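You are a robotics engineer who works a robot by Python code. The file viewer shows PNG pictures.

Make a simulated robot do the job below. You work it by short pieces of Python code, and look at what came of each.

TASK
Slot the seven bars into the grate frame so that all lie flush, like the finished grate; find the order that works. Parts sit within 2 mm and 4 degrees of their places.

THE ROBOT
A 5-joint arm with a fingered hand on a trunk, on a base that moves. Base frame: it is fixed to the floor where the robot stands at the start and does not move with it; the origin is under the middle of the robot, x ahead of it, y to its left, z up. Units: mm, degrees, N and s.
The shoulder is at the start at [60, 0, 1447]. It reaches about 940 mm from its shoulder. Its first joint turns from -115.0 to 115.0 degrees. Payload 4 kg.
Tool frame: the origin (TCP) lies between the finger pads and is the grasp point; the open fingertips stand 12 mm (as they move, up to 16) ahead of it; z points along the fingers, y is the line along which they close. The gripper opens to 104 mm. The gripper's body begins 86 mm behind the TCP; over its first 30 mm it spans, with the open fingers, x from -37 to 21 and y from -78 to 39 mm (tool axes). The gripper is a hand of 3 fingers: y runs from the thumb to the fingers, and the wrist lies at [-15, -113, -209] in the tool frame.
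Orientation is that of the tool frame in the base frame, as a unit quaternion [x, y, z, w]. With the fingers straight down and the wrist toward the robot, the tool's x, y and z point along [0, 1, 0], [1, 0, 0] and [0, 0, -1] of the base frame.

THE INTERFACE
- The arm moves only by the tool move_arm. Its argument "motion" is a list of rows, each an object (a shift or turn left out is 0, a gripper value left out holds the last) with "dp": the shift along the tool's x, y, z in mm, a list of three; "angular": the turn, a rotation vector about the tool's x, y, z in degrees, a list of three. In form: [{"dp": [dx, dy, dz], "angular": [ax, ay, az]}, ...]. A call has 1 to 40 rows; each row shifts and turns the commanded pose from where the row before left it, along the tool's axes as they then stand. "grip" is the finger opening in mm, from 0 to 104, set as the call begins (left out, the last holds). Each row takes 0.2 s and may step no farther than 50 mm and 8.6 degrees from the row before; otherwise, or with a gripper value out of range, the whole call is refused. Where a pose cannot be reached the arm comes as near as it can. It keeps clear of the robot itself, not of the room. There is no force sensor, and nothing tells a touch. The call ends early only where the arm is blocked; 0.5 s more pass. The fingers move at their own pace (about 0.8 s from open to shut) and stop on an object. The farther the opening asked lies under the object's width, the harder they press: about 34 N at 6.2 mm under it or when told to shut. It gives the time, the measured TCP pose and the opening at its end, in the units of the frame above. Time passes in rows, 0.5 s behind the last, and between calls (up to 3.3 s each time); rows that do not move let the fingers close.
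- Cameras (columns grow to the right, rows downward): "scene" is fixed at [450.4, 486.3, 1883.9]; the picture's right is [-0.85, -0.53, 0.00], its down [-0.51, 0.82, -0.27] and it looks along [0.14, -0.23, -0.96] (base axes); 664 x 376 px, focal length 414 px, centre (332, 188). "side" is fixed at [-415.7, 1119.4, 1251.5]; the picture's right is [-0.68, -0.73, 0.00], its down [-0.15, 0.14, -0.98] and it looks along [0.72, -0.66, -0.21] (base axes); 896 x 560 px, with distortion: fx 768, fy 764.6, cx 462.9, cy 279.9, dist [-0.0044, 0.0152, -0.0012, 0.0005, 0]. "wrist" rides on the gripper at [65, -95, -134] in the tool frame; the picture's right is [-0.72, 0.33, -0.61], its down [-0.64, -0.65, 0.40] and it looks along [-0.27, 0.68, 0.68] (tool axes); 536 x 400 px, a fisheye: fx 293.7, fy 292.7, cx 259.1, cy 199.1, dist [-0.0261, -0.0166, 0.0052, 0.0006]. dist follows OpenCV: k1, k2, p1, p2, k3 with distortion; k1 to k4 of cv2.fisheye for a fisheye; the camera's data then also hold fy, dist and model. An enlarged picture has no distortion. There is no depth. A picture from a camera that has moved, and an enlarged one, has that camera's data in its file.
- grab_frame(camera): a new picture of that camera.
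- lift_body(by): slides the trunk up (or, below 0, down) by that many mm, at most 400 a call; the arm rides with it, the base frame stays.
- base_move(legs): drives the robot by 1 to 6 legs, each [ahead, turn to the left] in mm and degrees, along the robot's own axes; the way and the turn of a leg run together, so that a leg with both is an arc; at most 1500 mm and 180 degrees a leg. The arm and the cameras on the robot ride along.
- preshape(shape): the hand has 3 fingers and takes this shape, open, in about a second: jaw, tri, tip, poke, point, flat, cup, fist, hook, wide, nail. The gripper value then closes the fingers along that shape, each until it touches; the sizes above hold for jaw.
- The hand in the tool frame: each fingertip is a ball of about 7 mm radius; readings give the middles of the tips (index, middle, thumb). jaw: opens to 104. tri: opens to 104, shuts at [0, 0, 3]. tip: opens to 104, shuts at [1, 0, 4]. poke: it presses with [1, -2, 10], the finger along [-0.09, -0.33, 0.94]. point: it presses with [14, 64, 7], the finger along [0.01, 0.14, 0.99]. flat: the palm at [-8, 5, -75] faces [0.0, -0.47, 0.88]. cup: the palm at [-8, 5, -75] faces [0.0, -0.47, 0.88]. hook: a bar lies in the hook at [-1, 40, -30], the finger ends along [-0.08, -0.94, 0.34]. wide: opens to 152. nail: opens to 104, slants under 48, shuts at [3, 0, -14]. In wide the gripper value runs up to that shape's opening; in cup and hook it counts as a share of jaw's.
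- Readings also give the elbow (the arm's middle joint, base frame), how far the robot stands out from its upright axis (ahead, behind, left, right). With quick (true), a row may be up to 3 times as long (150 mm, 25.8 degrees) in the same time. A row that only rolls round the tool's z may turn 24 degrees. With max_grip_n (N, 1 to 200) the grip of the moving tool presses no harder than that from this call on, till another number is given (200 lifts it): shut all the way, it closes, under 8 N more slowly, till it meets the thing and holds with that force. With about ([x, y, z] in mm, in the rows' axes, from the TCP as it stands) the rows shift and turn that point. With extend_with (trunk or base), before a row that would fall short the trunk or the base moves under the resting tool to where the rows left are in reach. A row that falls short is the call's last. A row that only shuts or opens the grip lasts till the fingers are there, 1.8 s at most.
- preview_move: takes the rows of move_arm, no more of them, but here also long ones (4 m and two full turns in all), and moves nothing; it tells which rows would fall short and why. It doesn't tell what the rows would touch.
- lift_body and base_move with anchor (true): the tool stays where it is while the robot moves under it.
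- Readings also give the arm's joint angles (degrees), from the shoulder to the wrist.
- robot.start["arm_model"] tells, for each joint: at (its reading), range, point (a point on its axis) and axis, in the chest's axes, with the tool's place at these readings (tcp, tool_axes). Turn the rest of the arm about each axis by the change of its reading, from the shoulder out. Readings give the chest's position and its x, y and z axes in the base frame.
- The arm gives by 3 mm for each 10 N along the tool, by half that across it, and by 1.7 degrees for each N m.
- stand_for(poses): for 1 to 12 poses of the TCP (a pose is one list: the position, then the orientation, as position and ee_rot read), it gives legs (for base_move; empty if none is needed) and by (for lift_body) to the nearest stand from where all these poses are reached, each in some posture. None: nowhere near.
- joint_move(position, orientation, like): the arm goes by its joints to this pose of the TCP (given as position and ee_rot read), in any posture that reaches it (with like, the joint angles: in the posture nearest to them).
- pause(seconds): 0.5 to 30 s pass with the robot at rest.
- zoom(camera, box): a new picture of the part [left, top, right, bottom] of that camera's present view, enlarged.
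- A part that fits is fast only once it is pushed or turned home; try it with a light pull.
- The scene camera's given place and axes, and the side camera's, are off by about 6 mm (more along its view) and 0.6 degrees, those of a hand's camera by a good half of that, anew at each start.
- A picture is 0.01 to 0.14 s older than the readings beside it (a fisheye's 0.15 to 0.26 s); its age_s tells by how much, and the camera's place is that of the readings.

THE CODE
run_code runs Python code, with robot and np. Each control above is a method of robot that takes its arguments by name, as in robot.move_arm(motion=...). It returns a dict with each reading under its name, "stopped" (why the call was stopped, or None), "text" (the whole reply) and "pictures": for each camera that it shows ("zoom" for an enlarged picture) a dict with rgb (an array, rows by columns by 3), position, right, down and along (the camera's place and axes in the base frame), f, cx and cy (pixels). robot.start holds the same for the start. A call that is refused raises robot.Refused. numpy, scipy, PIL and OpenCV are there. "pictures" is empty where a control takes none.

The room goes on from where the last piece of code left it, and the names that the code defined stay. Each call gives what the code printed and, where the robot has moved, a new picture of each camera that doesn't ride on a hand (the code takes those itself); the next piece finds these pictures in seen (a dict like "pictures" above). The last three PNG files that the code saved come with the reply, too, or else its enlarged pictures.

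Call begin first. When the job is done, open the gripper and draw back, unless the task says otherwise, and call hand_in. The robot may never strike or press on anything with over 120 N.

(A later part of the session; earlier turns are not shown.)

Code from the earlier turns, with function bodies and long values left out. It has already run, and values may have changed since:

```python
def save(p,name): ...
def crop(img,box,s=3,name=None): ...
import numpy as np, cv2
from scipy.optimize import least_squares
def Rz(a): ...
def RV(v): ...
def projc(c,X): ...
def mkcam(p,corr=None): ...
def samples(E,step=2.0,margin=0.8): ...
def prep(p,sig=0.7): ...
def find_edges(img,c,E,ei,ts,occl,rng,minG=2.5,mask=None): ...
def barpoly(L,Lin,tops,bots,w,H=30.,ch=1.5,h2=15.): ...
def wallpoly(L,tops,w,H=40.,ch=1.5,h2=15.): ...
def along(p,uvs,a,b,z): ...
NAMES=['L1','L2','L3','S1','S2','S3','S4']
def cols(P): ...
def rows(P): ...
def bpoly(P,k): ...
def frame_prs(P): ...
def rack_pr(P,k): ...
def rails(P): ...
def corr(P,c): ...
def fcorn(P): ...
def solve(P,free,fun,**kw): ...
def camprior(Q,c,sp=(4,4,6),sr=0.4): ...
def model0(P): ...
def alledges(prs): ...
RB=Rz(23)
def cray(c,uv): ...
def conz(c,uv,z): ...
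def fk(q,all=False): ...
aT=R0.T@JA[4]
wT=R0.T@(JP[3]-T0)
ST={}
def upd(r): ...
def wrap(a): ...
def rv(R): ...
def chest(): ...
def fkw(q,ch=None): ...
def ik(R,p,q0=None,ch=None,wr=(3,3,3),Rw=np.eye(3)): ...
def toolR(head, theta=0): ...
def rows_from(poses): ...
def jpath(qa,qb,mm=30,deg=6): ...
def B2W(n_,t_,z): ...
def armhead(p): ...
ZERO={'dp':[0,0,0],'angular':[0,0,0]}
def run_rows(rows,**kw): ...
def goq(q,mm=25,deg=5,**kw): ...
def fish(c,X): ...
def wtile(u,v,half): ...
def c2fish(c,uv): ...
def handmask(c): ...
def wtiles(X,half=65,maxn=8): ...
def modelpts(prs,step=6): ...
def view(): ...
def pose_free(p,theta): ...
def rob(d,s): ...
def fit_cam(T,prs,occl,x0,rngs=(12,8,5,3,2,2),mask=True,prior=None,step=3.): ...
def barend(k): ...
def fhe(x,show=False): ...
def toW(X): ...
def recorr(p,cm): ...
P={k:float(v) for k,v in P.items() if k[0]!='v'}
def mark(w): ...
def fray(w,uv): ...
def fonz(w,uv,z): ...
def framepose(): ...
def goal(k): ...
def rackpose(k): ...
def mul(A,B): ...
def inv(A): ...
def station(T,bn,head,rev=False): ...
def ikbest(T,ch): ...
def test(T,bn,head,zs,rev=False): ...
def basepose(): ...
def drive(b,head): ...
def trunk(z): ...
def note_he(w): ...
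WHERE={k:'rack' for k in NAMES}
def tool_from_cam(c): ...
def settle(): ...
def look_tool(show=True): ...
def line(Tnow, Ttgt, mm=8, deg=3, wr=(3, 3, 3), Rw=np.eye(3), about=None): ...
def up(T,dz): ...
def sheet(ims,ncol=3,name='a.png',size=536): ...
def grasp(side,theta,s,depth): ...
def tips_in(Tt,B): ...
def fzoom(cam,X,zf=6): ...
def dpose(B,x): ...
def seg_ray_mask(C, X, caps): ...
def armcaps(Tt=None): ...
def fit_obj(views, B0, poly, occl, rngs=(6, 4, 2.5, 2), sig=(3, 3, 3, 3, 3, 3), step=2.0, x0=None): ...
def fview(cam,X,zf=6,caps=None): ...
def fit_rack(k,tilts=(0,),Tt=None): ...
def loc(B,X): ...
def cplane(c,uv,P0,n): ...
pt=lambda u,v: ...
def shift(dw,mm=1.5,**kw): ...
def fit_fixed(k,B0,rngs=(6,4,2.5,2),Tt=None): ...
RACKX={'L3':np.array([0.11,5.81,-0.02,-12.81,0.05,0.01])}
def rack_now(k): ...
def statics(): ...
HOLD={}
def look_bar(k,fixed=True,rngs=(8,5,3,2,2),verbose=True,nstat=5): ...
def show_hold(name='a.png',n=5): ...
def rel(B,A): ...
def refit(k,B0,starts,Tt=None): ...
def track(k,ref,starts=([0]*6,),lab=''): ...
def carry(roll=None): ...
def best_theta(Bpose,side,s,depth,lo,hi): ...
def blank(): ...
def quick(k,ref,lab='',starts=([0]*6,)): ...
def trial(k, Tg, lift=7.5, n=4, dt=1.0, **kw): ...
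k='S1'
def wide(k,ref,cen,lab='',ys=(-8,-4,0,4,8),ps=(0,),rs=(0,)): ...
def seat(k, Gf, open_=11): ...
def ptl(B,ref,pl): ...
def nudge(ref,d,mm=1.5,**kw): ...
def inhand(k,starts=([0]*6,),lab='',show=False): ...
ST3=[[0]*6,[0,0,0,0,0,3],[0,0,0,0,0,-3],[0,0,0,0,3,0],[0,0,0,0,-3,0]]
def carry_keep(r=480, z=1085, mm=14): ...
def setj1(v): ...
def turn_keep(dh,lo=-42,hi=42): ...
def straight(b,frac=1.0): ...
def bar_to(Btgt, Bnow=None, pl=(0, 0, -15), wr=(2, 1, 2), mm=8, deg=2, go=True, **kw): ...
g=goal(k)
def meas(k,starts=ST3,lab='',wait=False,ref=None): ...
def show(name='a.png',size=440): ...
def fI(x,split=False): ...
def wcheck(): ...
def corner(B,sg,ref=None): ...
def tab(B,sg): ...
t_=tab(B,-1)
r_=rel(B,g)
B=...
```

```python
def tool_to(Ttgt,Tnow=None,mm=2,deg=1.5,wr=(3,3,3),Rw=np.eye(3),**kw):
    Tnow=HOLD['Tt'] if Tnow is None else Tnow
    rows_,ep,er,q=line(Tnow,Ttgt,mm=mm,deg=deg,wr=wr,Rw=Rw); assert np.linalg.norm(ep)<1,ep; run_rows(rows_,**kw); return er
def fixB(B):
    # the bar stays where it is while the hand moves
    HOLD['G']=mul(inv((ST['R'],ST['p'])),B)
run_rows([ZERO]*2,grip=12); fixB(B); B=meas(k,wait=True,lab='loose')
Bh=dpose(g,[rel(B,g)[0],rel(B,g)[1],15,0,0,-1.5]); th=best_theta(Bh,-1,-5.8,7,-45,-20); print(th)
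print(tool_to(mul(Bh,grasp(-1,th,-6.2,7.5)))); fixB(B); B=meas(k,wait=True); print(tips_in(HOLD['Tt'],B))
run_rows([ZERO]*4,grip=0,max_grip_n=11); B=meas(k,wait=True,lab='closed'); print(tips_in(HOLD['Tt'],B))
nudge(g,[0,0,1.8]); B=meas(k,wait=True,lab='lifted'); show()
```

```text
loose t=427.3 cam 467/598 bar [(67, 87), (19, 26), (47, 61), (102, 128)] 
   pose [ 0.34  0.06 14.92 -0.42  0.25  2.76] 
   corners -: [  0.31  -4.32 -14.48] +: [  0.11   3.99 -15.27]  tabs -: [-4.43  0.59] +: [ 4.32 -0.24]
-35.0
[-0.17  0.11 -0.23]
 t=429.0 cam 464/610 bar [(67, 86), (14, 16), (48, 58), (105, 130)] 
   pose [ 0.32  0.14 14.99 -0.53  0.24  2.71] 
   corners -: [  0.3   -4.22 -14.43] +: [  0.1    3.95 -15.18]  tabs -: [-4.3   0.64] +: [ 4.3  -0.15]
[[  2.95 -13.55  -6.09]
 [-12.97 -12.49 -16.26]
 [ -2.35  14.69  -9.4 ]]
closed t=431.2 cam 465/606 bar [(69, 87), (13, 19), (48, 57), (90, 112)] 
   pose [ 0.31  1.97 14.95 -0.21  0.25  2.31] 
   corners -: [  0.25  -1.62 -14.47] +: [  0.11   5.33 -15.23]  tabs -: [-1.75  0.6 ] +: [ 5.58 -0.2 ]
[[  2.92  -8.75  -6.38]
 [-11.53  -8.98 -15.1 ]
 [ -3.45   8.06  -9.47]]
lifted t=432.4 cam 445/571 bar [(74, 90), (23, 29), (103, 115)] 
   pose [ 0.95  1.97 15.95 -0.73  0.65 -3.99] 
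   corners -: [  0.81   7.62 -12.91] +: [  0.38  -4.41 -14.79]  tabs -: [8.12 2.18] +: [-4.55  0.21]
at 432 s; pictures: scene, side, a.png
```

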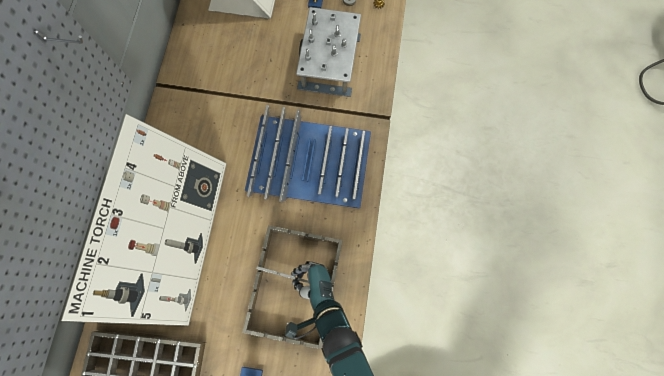

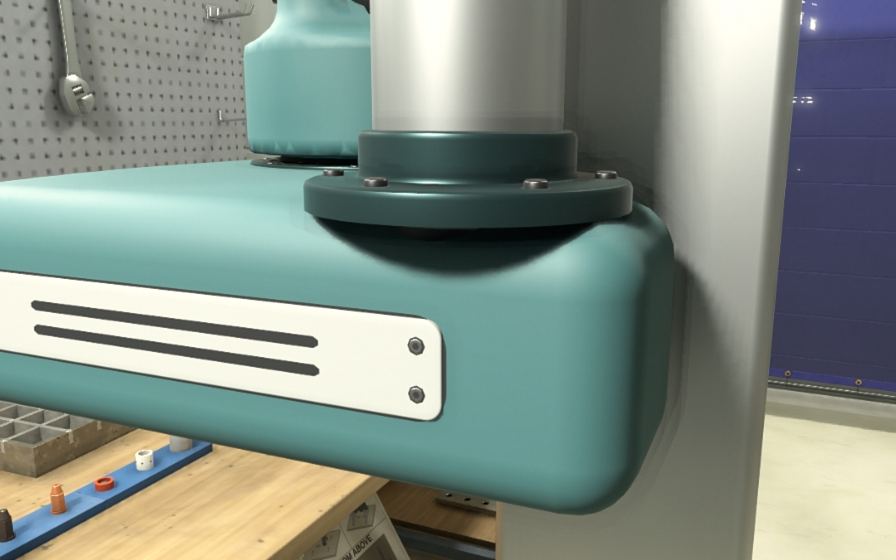

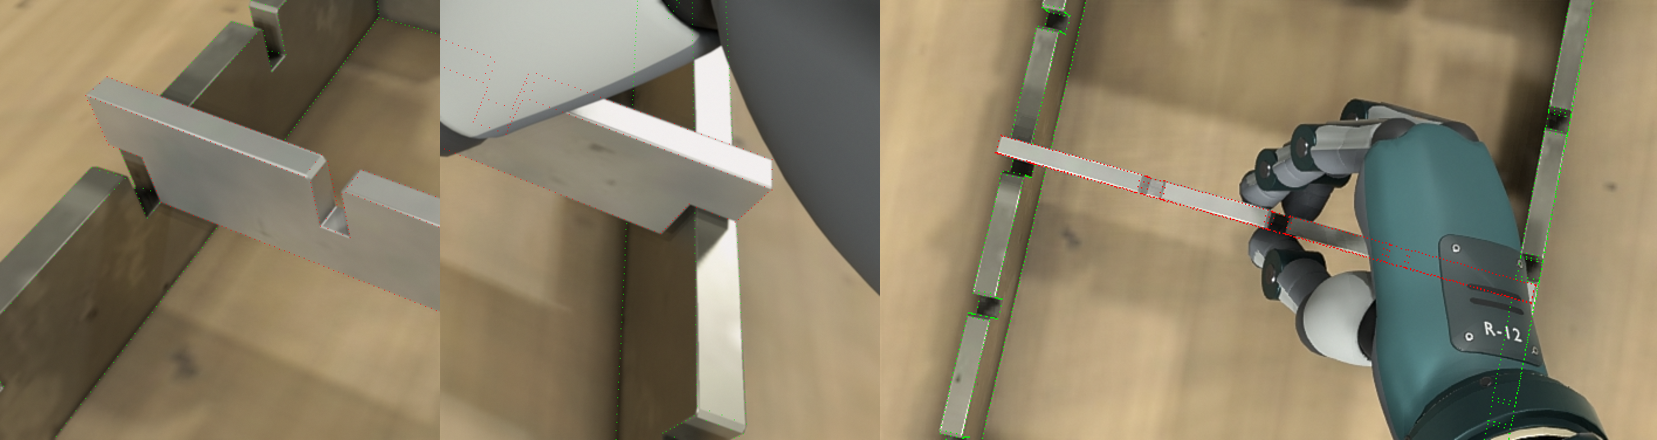

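```python
def centre_s(B):
    # lengthwise offset, judged at the level of the frame's top
    return (corner(B,-1)[0]+corner(B,1)[0])/2-np.sin(np.radians(-rel(B,goal(HOLD['k']))[4]))*5
def tip_to(B,pitch,low,ztab,wr=(1.5,3,0.6)):
    # give the bar this pitch, with the low tab over its slot at height ztab
    k=HOLD['k']; g=goal(k); Lh=bpoly(P,k)[:,0].max(); pl=np.array([low*(Lh-4),0,-14.75]); R=g[0]@RV([0,pitch,0])
    s=pl[0]*np.cos(np.radians(pitch))+np.sin(np.radians(pitch))*10
    Bt=(R,g[1]+g[0]@[s,0,ztab]-R@pl)
    return bar_to(Bt,B,pl=pl,wr=wr,mm=2,deg=0.8)
nudge(g,[-0.5,0,3.5]); B=meas(k,wait=True)
print(tip_to(B,2.8,1,2.0)); B=meas(k,wait=True); show()
```

```text
t=434.0 cam 478/624 bar [(72, 90), (25, 31), (102, 115)] 
   pose [ 0.92  1.94 19.46 -0.72  2.42 -5.64] 
   corners -: [ 0.15 10.14 -6.73] +: [ -0.84  -6.89 -13.9 ]  tabs -: [10.75  8.5 ] +: [-7.18  0.95]
(array([0., 0., 0.]), array([-0.38,  0.13, -5.08]), array([ 57.67,  84.44,  65.86, -18.74,  49.14]))
 t=436.5 cam 385/515 bar [(78, 95), (26, 31), (99, 111)] 
   pose [ 1.27  8.06 21.69 -0.9   2.71 -5.17] 
   corners -: [ 0.29 15.46 -4.06] +: [ -0.61  -0.16 -12.1 ]  tabs -: [16.09 11.19] +: [-0.38  2.72]
at 436 s; pictures: scene, side, a.png
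```

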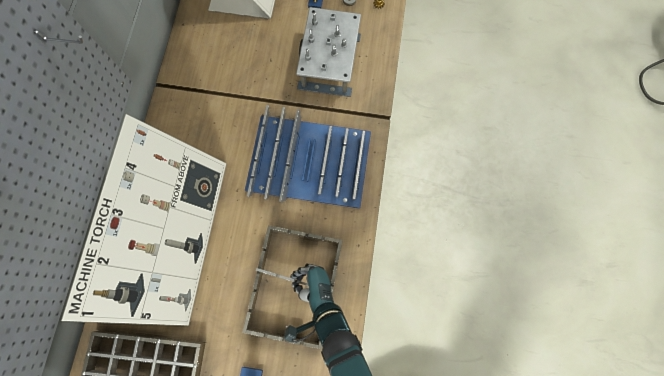

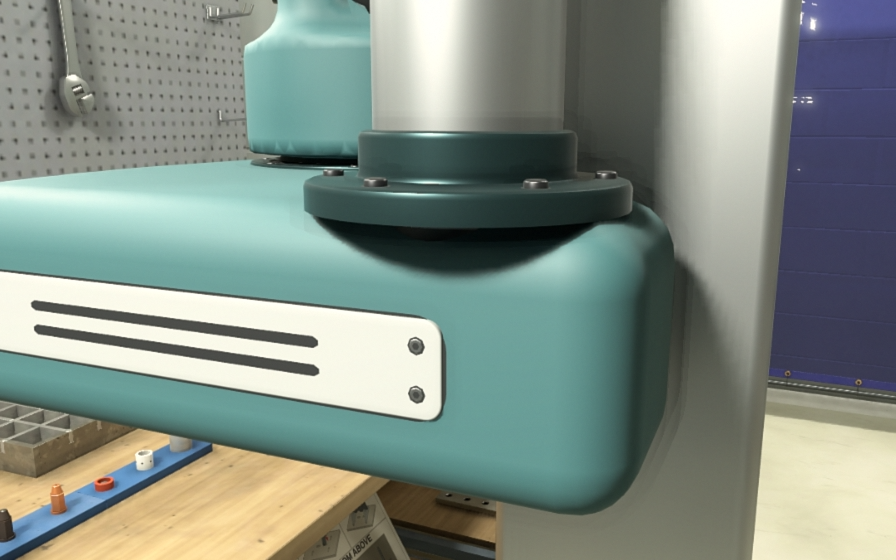

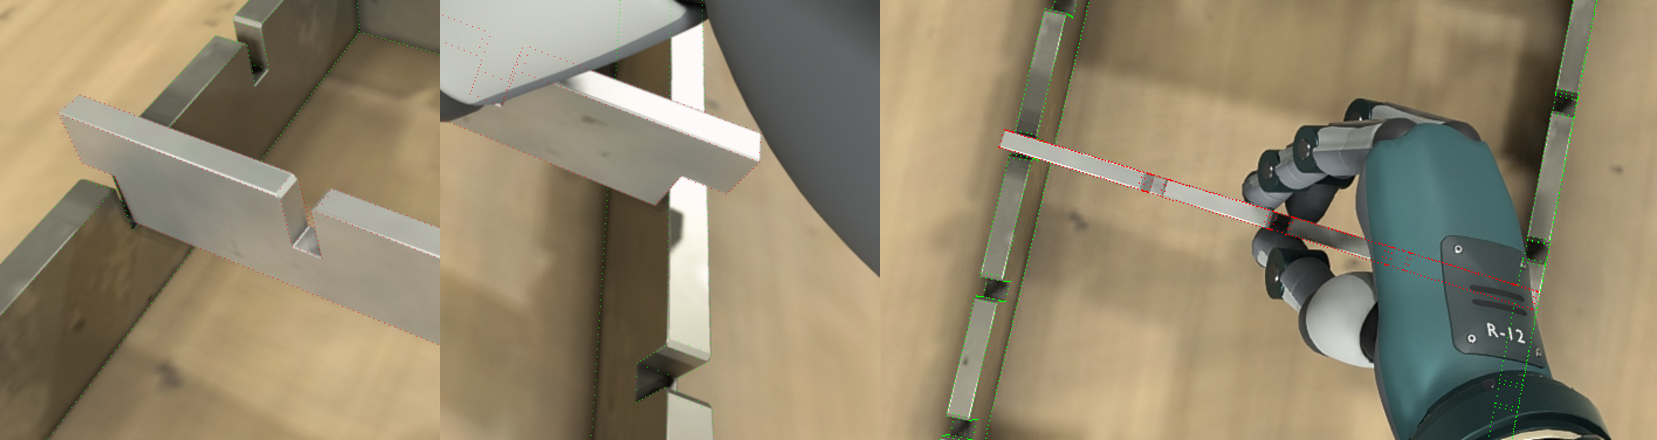

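```python
nudge(g,[0,0.2,-5.5],mm=1.5); B=meas(k,wait=True)
for it in range(3):
    a,b_=tab(B,1),tab(B,-1)
    if not(abs(a[1])<1.3 and a[2]<-0.8) or abs(b_[1])<0.8: break
    nudge(g,[0,-b_[1]*0.54,0],mm=1.5); B=meas(k,wait=True,starts=[[0,0,0,0,0,b_[1]/3.2]]+ST3)
show()
```

```text
t=438.0 cam 394/525 bar [(77, 95), (26, 32), (97, 108)] 
   pose [ 0.72  8.93 17.   -1.2   2.11 -5.38] 
   corners -: [ 0.03 16.49 -9.68] +: [ -0.84   0.23 -15.87]  tabs -: [17.21  5.53] +: [ 0.08 -1.  ]
 t=440.9 cam 455/606 bar [(72, 95), (17, 22), (92, 109)] 
   pose [ 0.78 -0.85 16.57 -0.72  2.22  0.34] 
   corners -: [-0.31 -1.72 -9.86] +: [ -0.44  -0.73 -16.55]  tabs -: [-1.56  5.36] +: [-0.51 -1.69]
 t=441.7 cam 470/612 bar [(70, 93), (17, 22), (86, 107)] 
   pose [ 0.72 -0.88 16.59 -0.57  2.2   0.35] 
   corners -: [-0.36 -1.69 -9.86] +: [ -0.49  -0.68 -16.5 ]  tabs -: [-1.57  5.35] +: [-0.5  -1.64]
 t=442.7 cam 469/626 bar [(75, 93), (21, 23), (100, 110)] 
   pose [ 0.31  0.6  16.9  -1.43  1.89  0.01] 
   corners -: [ -0.63  -0.13 -10.02] +: [ -0.73  -0.16 -15.73]  tabs -: [0.25 5.17] +: [ 0.22 -0.85]
at 443 s; pictures: scene, side, a.png
```

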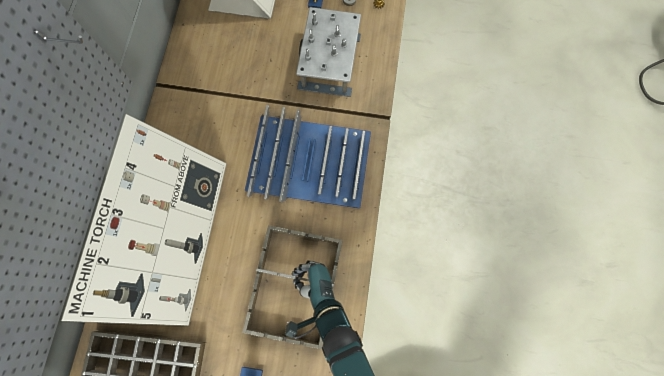

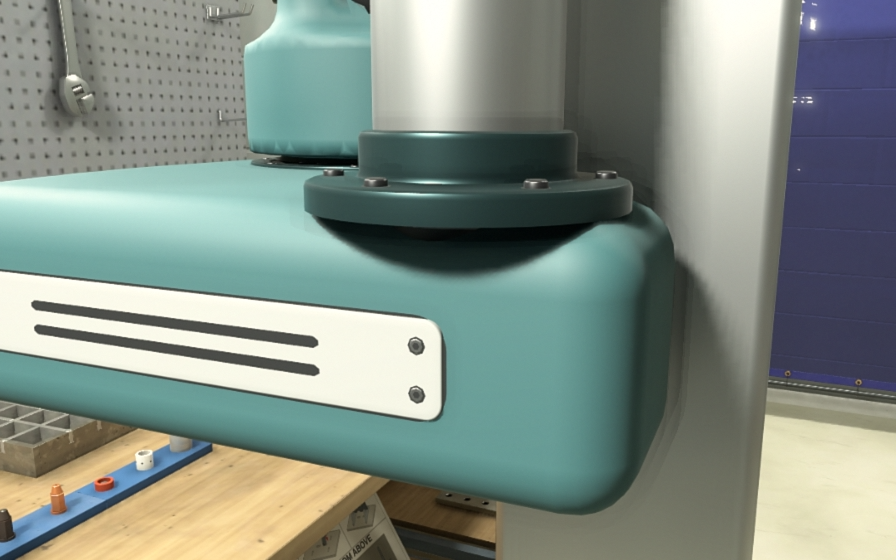

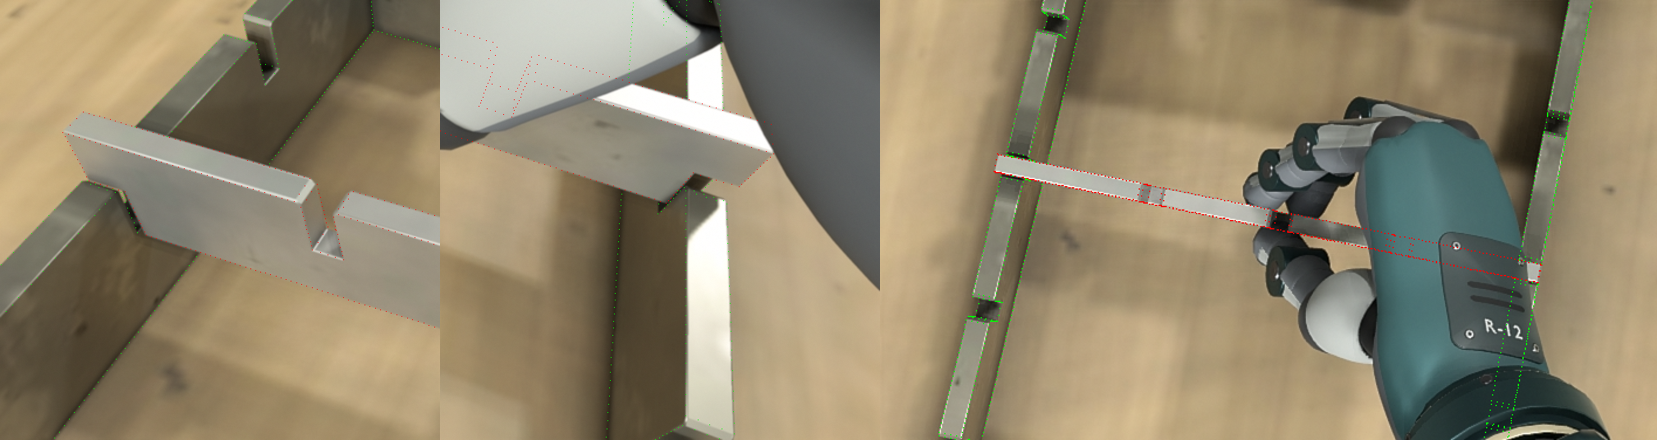

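```python
nudge(g,[0.4,-0.3,-7],mm=1.5); B=meas(k,wait=True)
if max(tab(B,-1)[2],tab(B,1)[2])<-1.3:
    r_=rel(B,g); nudge(g,[-centre_s(B),-r_[1],-r_[2]],mm=1.5); B=meas(k,wait=True,starts=[[0,0,0,0,-2,0]]+ST3)
show()
```

```text
t=444.5 cam 464/628 bar [(65, 87), (15, 21), (46, 59), (99, 112)] 
   pose [ 2.1   0.34  9.4  -1.27  3.58 -0.38] 
   corners -: [  0.41   0.31 -14.95] +: [  0.07  -0.95 -25.72]  tabs -: [0.68 0.36] +: [ -0.65 -10.99]
at 445 s; pictures: scene, side, a.png
```

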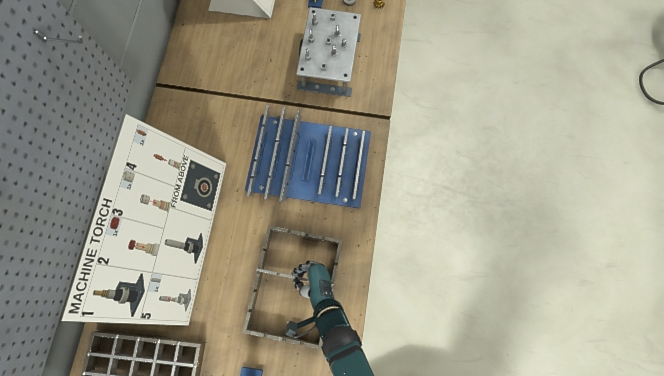

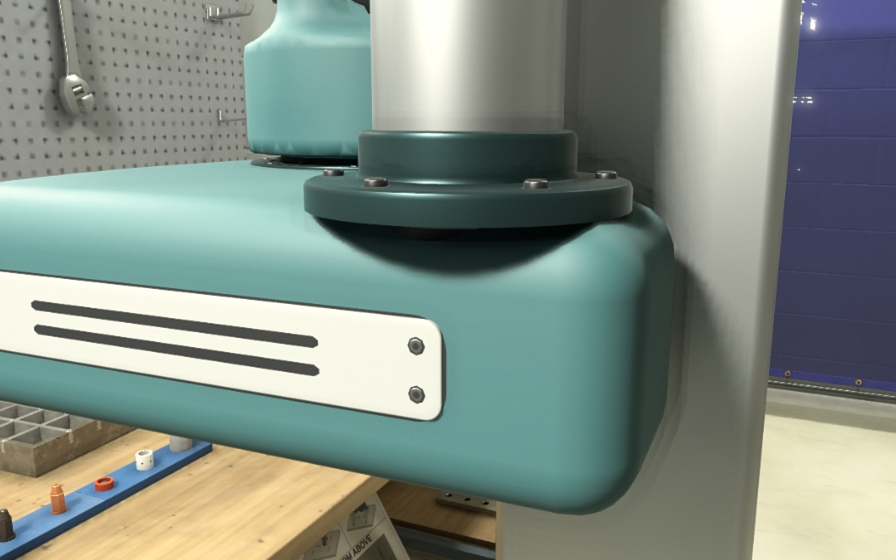

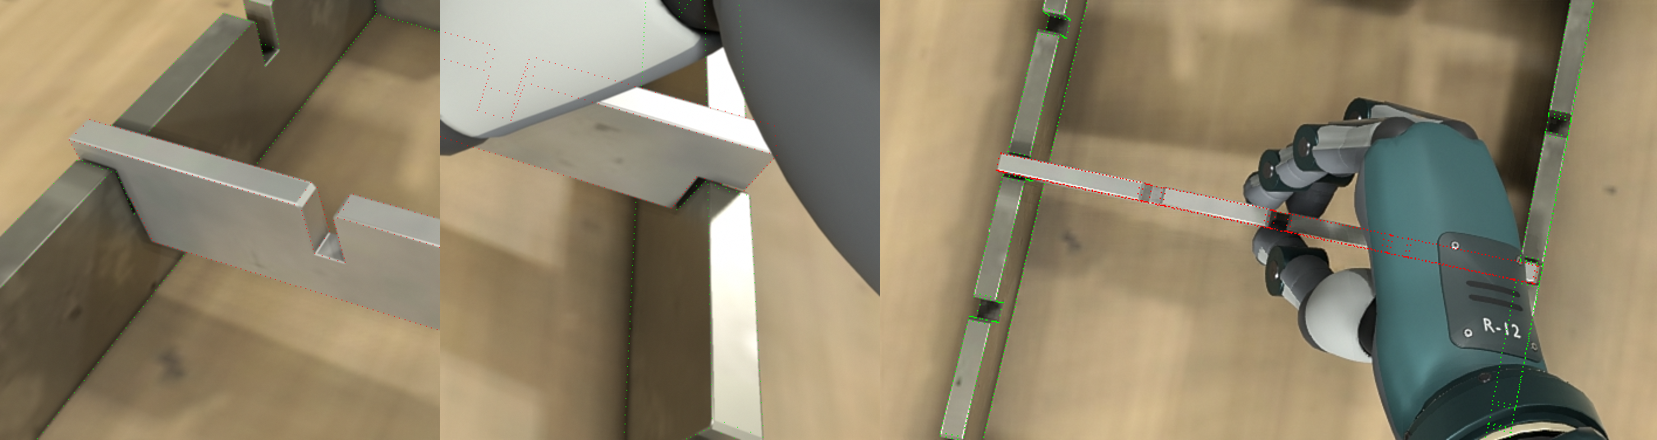

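```python
nudge(g,[-0.6,-0.4,-4],mm=1.0); B=meas(k,wait=True,starts=[[0,0,0,0,-1.5,0]]+ST3)
if max(tab(B,-1)[2],tab(B,1)[2])<-1.3:
    r_=rel(B,g); nudge(g,[-r_[0]*0.7,-r_[1],-r_[2]],mm=1.5); B=meas(k,wait=True,starts=[[0,0,0,0,-r_[4],0]]+ST3)
show()
```

```text
t=446.2 cam 462/612 bar [(65, 87), (14, 19), (87, 111)] 
   pose [ 1.53 -0.06  6.08 -0.1   2.89 -0.23] 
   corners -: [  0.13   0.24 -19.32] +: [ -0.09  -0.46 -28.04]  tabs -: [ 0.28 -4.06] +: [ -0.45 -13.24]
 t=448.3 cam 446/615 bar [(67, 86), (15, 17), (45, 58), (90, 110)] 
   pose [ 0.01 -0.23 -0.07 -0.54  0.33 -0.05] 
   corners -: [ -0.16  -0.43 -29.37] +: [ -0.16  -0.59 -30.36]  tabs -: [ -0.28 -14.29] +: [ -0.46 -15.34]
at 448 s; pictures: scene, side, a.png
```

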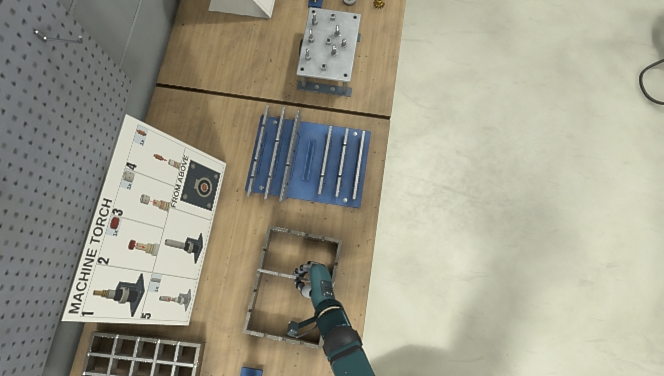

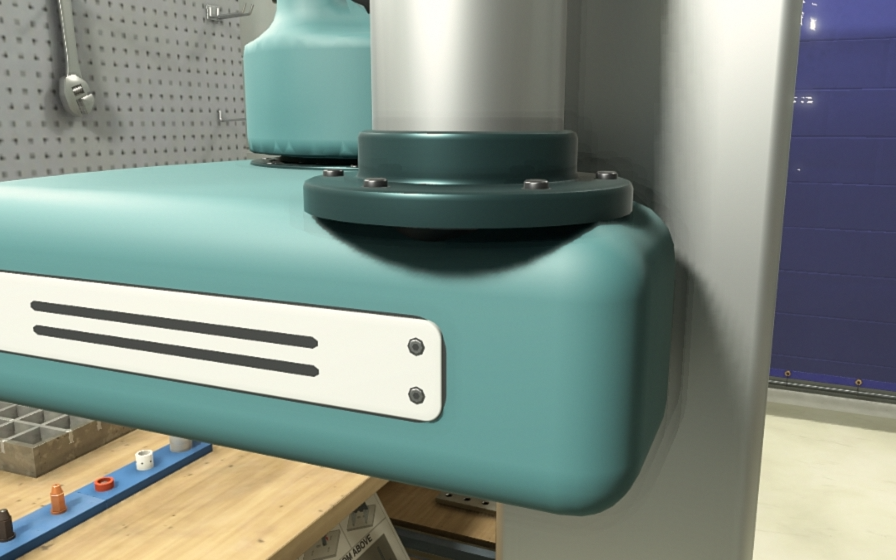

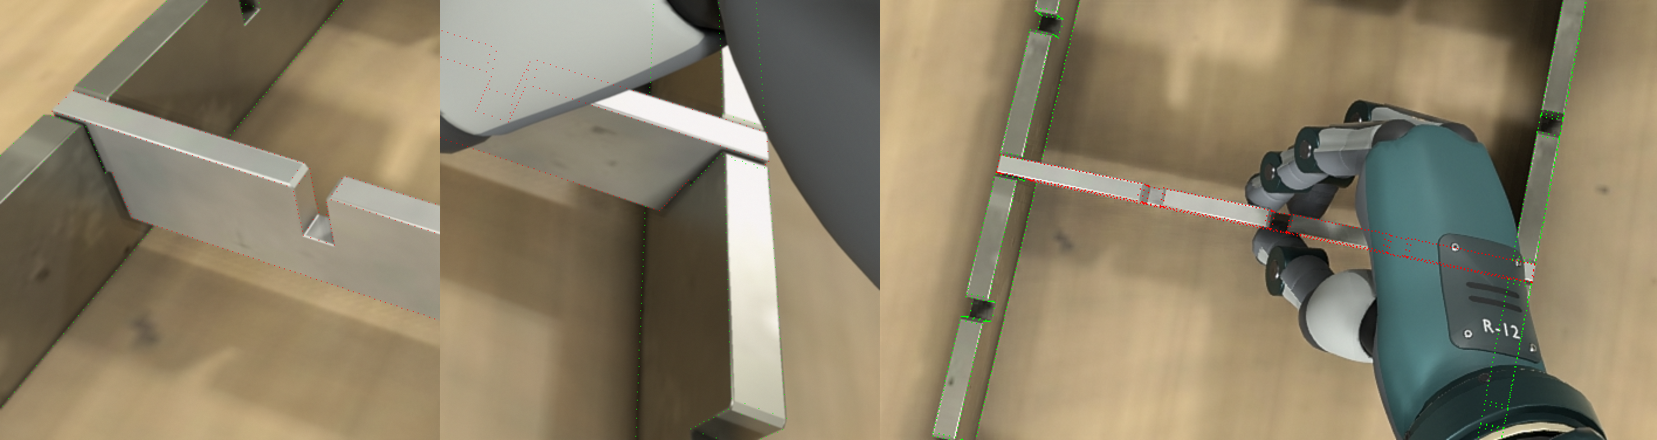

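```python
def check_frame():
    caps=armcaps(); R,t=framepose(); prs=frame_prs(P); E=alledges(prs); ei,ts=samples(E,3.); X=E[ei,0]+ts[:,None]*(E[ei,1]-E[ei,0]); Xl=(X-t)@R
    V=[fview('scene',t+R@[s,0,0],zf=4.5,caps=caps) for s in (-70,70)]+[fview('side',t-[0,0,20],zf=4,caps=caps)]; obs=[]
    for z,c,m in V:
        i,q_,nr,G=find_edges(prep(z),c,E,ei,ts,statics(),3,mask=m); obs.append((c,Xl[i],q_,nr,G))
    f=lambda x: np.concatenate([rob(((projc(c,Xi@(R@Rz(x[2])).T+t+R@[x[0],x[1],0])-q_)*nr).sum(1),0.7)*np.clip(G/8,.3,1) for c,Xi,q_,nr,G in obs])
    r=least_squares(f,np.zeros(3)); print('frame moved',r.x,[len(o[1]) for o in obs]); return r.x
def check_bar(k):
    caps=armcaps(); B0=goal(k); poly=bpoly(P,k); e=B0[0][:,0]*poly[:,0].max()*0.55
    V=[fview(c,B0[1]+s*e,caps=caps) for c in ('side','scene') for s in (-1,1)]; old=WHERE[k]; WHERE[k]='hand'; oc=statics(); WHERE[k]=old
    res=fit_obj(V,B0,poly,oc,rngs=(4,2.5,2),sig=(3,3,3,6,6,6)); print(k,'vs goal',res[1],res[2]); return res
run_rows([ZERO]*2,grip=12); nudge(g,[0,0,30],mm=4); WHERE[k]='frame'
nudge(g,[0,0,80],mm=15); trunk(1447); carry_keep(); settle()
check_frame(); check_bar('S1'); save(fzoom('side',g[1],zf=4),'a.png')
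```

```text
frame moved [-0.01 -0.03  0.03] [539, 537, 0]
S1 vs goal [-0.35 -0.22  1.08 -1.12  0.81 -0.04] [(0, 0), (0, 0), (216, 244), (221, 248)]
at 460 s; pictures: scene, side, a.png
```

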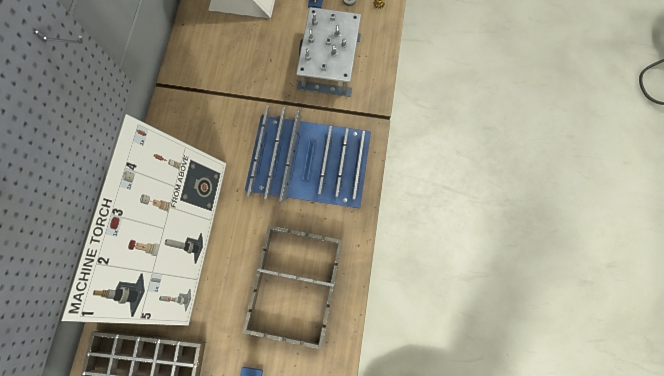

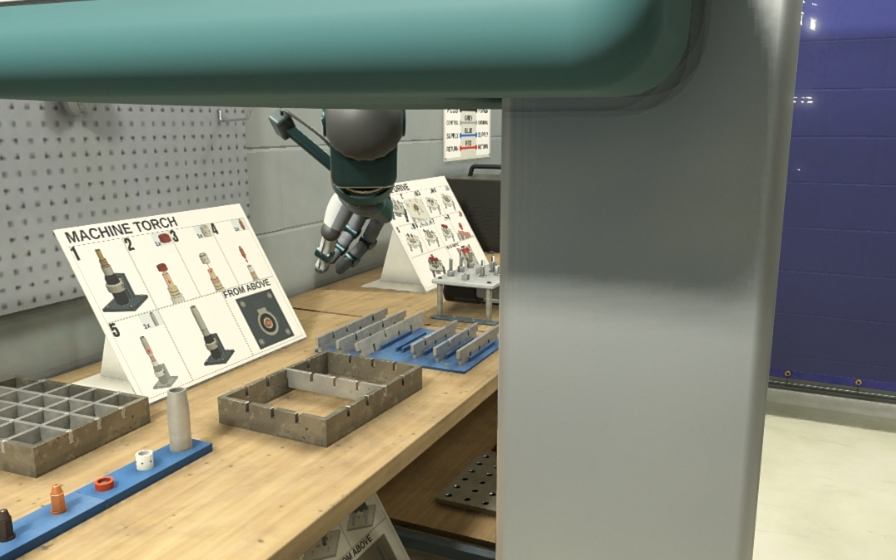

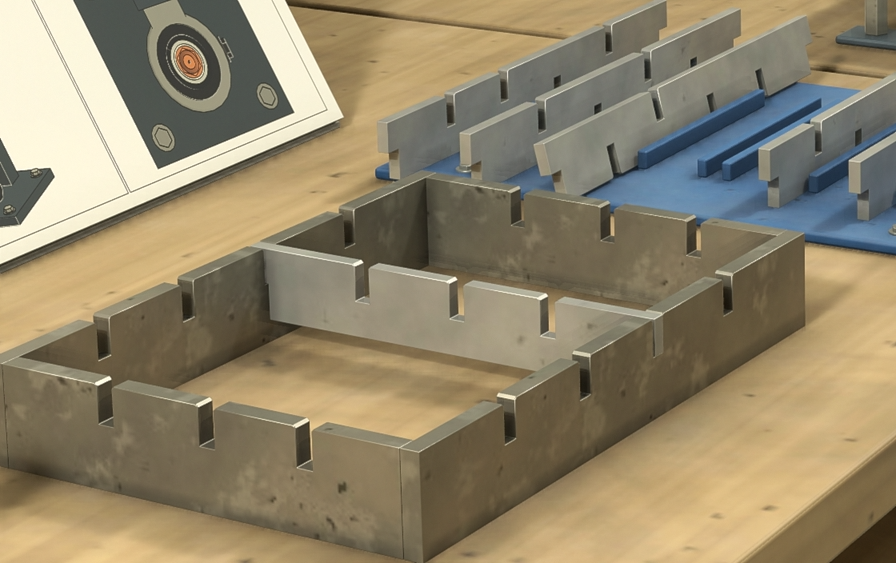

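```python
_armcaps=armcaps
def armcaps(Tt=None): return _armcaps(Tt)[:-2]
res=check_bar('S1'); z=fzoom('side',g[1]+g[0]@[-50,0,-10]); crop(z['rgb'],(400,150,800,420),3,'a.png')
```

```text
S1 vs goal [-0.19 -0.22 -0.15 -1.53 -0.01  0.03] [(238, 270), (220, 252), (199, 244), (202, 247)]
at 460 s; pictures: a.png
```

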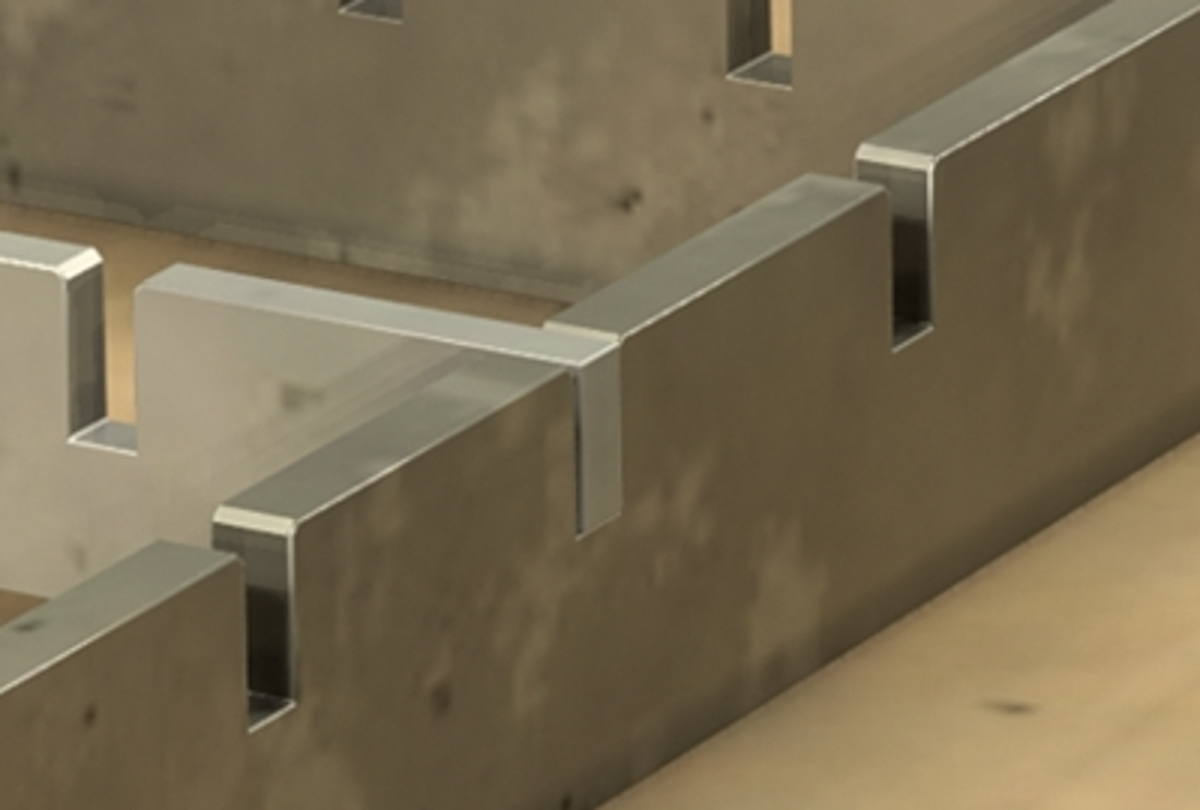

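```python
FRAMEX={'S1':res[1]}
def statics():
    prs=frame_prs(P)
    for k in NAMES:
        if WHERE[k]=='rack': prs.append(rack_now(k)+(bpoly(P,k),P['th']))
        elif WHERE[k]=='frame': prs.append(dpose(goal(k),FRAMEX.get(k,np.zeros(6)))+(bpoly(P,k),P['th']))
    return prs
def drive(b,head,lo=-42,hi=42,lo2=None,hi2=None):
    p,h=basepose(); d=np.array(b)-p; a=np.degrees(np.arctan2(d[1],d[0]))
    if abs(wrap(a-113))>90: a=wrap(a+180)
    turn_keep(wrap(a-h),lo,hi); straight(b); turn_keep(wrap(head-chest()[2]),lo if lo2 is None else lo2,hi if hi2 is None else hi2)
    p,h=basepose(); print('base',np.r_[p,0]@RB,'want',np.r_[b,0]@RB,'heading %.2f'%h)
def approach(k,side,s,depth,thr,open_=11,Bu=None):
    Bu=dpose(rackpose(k),[RACKX.get(k,np.zeros(6))[0],0,0,0,0,0]) if Bu is None else Bu
    th=best_theta(Bu,side,s,depth,*thr); Tg=mul(Bu,grasp(side,th,s,depth)); q,ep,er=ikbest(up(Tg,110),chest()); print('theta',th,q,er)
    setj1(q[0]); path=jpath(ST['q'],q); assert min(x[1][2] for x in path)>940; goq(q,grip=open_)
    tool_to(up(Tg,22),(ST['R'],ST['p']),mm=12,deg=3)
    Tt,w,T,x=look_tool(); tool_to(up(Tg,1.0),Tt,mm=4)
    Tt,w,T,x=look_tool(); tool_to(Tg,Tt,mm=2); print('tips before last step',tips_in(Tt,Bu).round(1).tolist()); return Bu,Tg
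k='L1'; g=goal(k); USE=['scene','side']
b,L=station(mul(rackpose(k),grasp(1,0,-1.5,6)),195,23); drive(b,23,-50,2,-42,42)
Bu,Tg=approach(k,1,-1.5,6,(-6,6)); settle(); save(fzoom('side',ST['p']),'a.png')
```

```text
base [194.49 -79.52   0.  ] heading 112.04
base [192.98 -79.74   0.  ] want [195.   -89.59   0.  ] heading 23.30
theta 0.5 [  1.29  75.51  85.53 -18.03  -1.02] [-0.11 -0.04 -0.08]
inl 599 908 vision-reading: dp(bench) [-1.1   0.42 -0.92] dr [-0.01  0.15  0.04]
inl 478 777 vision-reading: dp(bench) [ 0.71  0.36 -0.14] dr [ 0.03 -0.07 -0.12]
tips before last step [[-10.7, 12.6, -10.4], [7.0, 13.4, -9.9], [-2.1, -13.3, -8.5]]
at 493 s; pictures: scene, side, a.png
```

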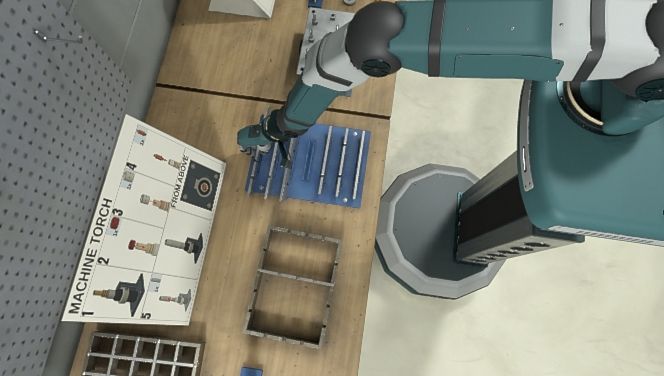

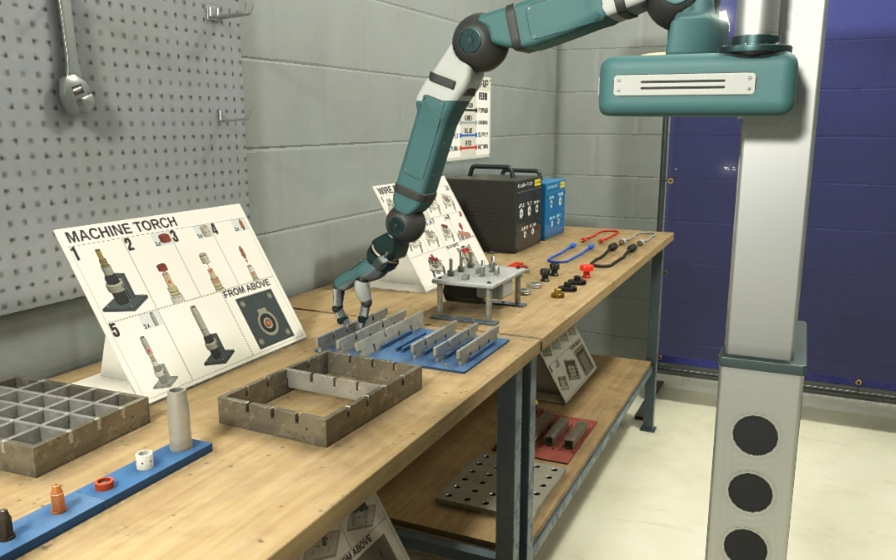

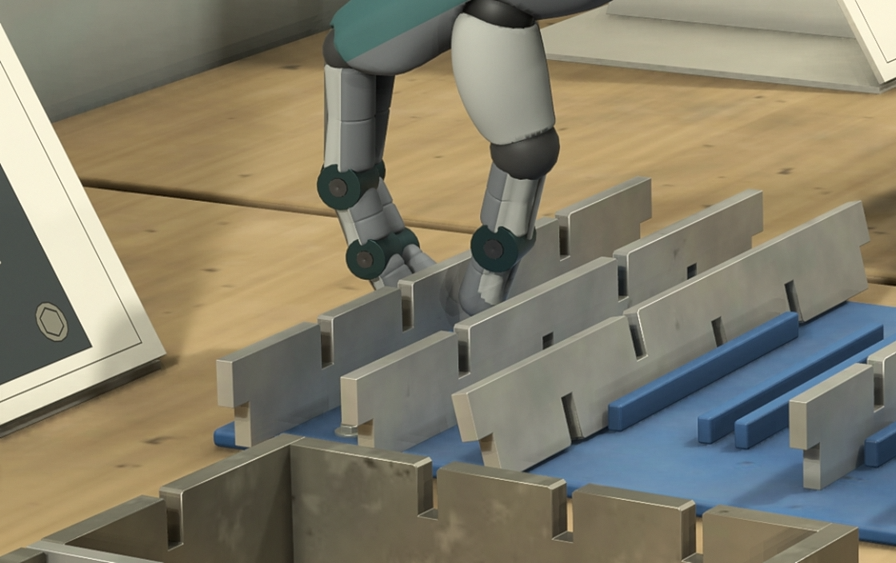

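```python
def grab(k,Bu,F=12):
    run_rows([ZERO]*5,grip=0,max_grip_n=F); WHERE[k]='hand'; fixB(Bu); ref=rackpose(k); quick(k,ref,'closed',[[0]*6,[0,0,0,4,0,0],[0,0,0,-4,0,0]])
    st=[[0]*6,[0,0,0,0,2,0],[0,0,0,0,-2,0]]
    shift([0,0,6.5],mm=2.5); quick(k,ref,'lifted',st); upd(robot.pause(seconds=2.5)); B=quick(k,ref,'',st); print(tips_in((ST['R'],ST['p']),B).round(1).tolist()); return B
B=grab(k,Bu); save(HOLD['V'][0][0],'a.png')
```

```text
closed t=495.1 [ 0.08  0.04  0.06  0.2   0.06 -0.03] [223, 142] [[8.3, 8.1, 4.0], [-9.6, 8.0, 3.5], [-0.5, -7.7, 3.3]] 2.8
lifted t=496.4 [ 0.67  0.13  7.13 -0.33  1.36 -0.4 ] [228, 154] [[8.3, 8.1, 4.0], [-9.6, 8.0, 3.5], [-0.5, -7.7, 3.3]] 2.8
 t=498.9 [ 0.27  0.07  7.14 -0.54  1.08 -0.41] [235, 150] [[8.3, 8.1, 4.0], [-9.6, 8.0, 3.5], [-0.5, -7.7, 3.3]] 2.8
[[-10.4, 9.2, -9.6], [7.5, 9.2, -8.6], [-1.5, -6.6, -8.8]]
at 499 s; pictures: scene, side, a.png
```

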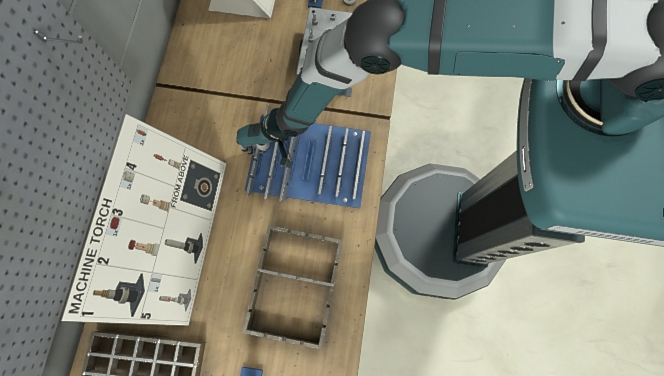

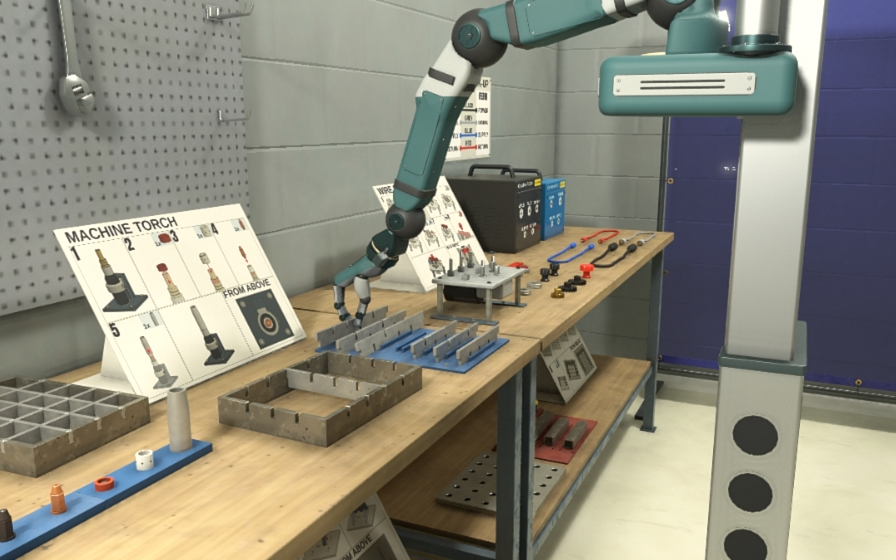

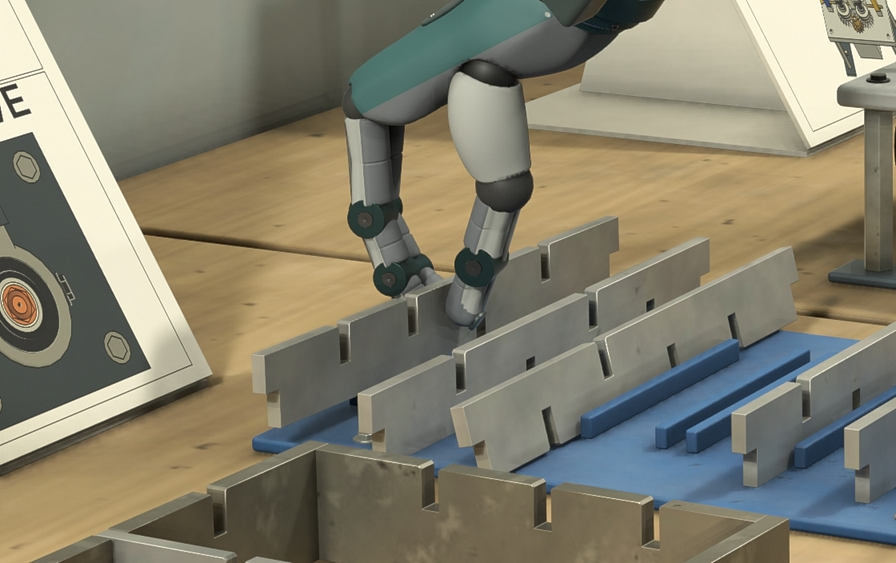

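```python
shift([0,0,50],mm=6); shift([0,0,60],mm=12); carry_keep(r=450,z=1040); inhand(k,ST3,'carry')
b,L=station(mul(g,grasp(1,0,-1.5,6)),195,23); drive(b,23); inhand(k,ST3,'there')
print(bar_to(dpose(g,[0,0,110,0,0,0]),wr=(2,2,0.5),mm=14,deg=2.5)); print(bar_to(dpose(g,[0,0,45,0,0,0]),wr=(2,2,0.5),mm=8)); B=meas(k,wait=True); wcheck(); show()
```

```text
carry t=505.5 change [-0.2   0.69  0.01 -2.65  3.34  0.34] [(121, 155), (77, 95), (73, 93)] tips [[-9.9, 8.3, -9.1], [6.8, 9.2, -8.3], [-0.8, -6.8, -9.2]]
base [194.81 257.01   0.  ] heading 112.96
base [194.43 257.39   0.  ] want [195.   259.75   0.  ] heading 22.07
there t=522.2 change [-0.03  0.65 -0.1  -0.74 -0.92 -1.74] [(110, 156), (82, 97), (73, 90)] tips [[-11.0, 8.3, -9.8], [7.3, 7.1, -8.5], [-0.8, -7.4, -9.2]]
(array([ 0., -0.,  0.]), array([0.  , 0.3 , 3.69]), array([  0.61,  70.35, 119.23, -50.54,  -5.91]))
(array([ 0., -0., -0.]), array([0.  , 0.33, 4.03]), array([  0.61,  81.27, 109.26, -51.58,  -6.1 ]))
 t=530.2 cam 641/903 bar [(59, 74), (55, 79), (68, 98), (0, 0), (0, 0), (208, 233), (194, 220)] 
   pose [ 0.55 -1.05 45.37  0.49  1.19  5.29] 
   corners -: [  0.47 -12.02  18.05] +: [-0.62 10.36 13.11]  tabs -: [-12.56  33.19] +: [10.68 28.06]
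   wrist-only diff [-0.03  0.1  -0.11 -0.09 -0.05 -0.03] tips [[-10.1, 7.2, -9.2], [8.2, 7.6, -8.4], [-0.6, -7.1, -9.0]]
at 530 s; pictures: scene, side, a.png
```

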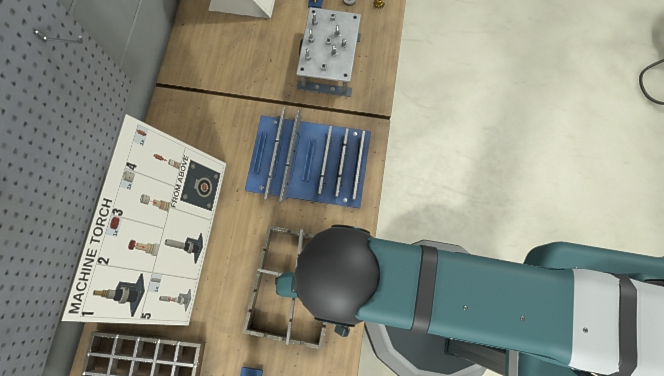

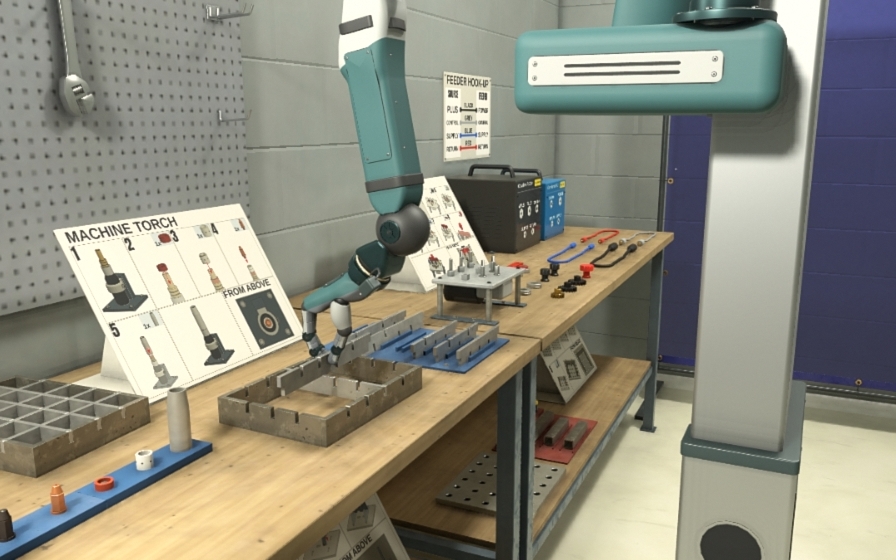

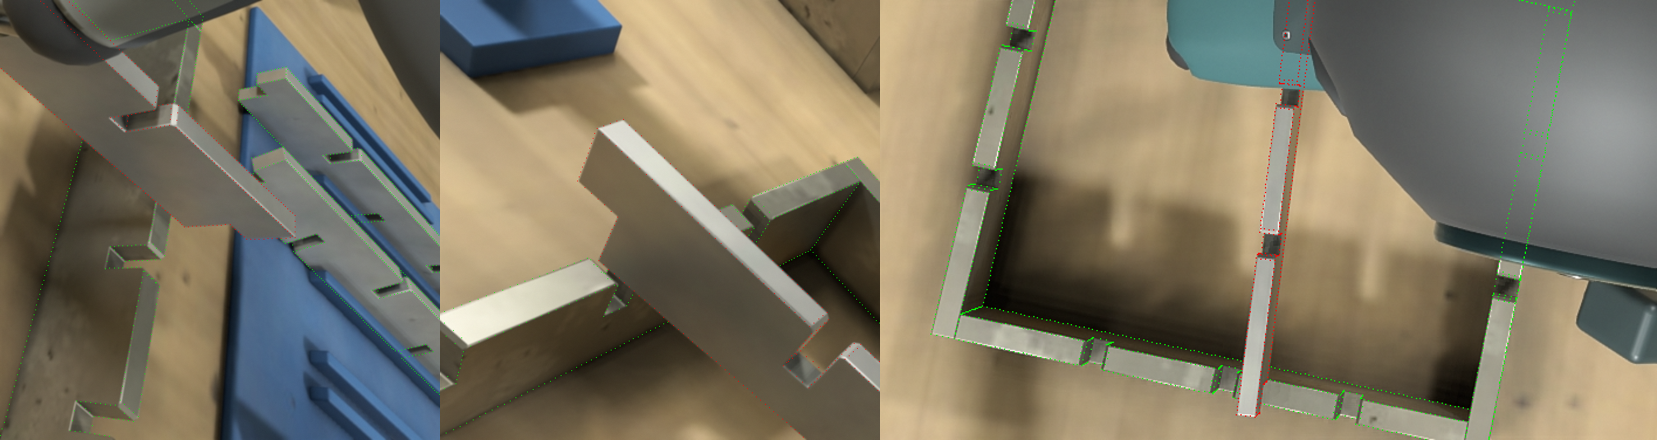

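```python
def best_heading(Ttgt,rng=(-60,106)):
    Rc,pc,h=chest(); a=Ttgt[0]@aT; wv=Ttgt[1]+Ttgt[0]@wT; ah=np.degrees(np.arctan2(a[1],a[0])); out=[]
    for hh in np.arange(rng[0],rng[1],0.25):
        s=pc+Rz(hh)@[60,0,0]; e=wrap(ah-np.degrees(np.arctan2(wv[1]-s[1],wv[0]-s[0]))); e=min(abs(e),180-abs(e)); out.append((e+0.002*abs(hh-h),hh))
    return min(out)
def rebase(Btgt,lift=90):
    Tt_=mul(Btgt,inv(HOLD['G'])); e,hh=best_heading(Tt_); h=chest()[2]; print('turn base to',hh,'left',e)
    shift([0,0,lift],mm=12); rel_=wrap(h-ST['q'][0]-23); turn_keep(hh-h,rel_-14,rel_+14)
    print(bar_to(up(Btgt,lift+45),wr=(2,2,0.5),mm=14,deg=2.5)[1])
rebase(dpose(g,[0,0,0,0,0.8,0])); print(bar_to(dpose(g,[0,0,40,0,0.8,0]),wr=(2,2,0.5),mm=10)); B=meas(k,wait=True); show()
```

```text
turn base to 76.75 left 0.11223144423149074
[-0.   -0.01 -0.14]
(array([-0.,  0.,  0.]), array([-0.  , -0.  , -0.02]), array([ 61.58,  81.82, 104.23, -46.67,  -6.93]))
 t=545.9 cam 641/926 bar [(56, 88), (64, 74), (58, 91), (36, 40), (14, 16), (0, 0), (196, 227), (176, 207)] 
   pose [ 0.9  -1.55 38.43 -0.02  3.    0.38] 
   corners -: [-0.5  -2.37 15.02] +: [-0.83 -0.77  2.31]  tabs -: [-2.39 30.29] +: [-0.73 17.1 ]
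at 546 s; pictures: scene, side, a.png
```

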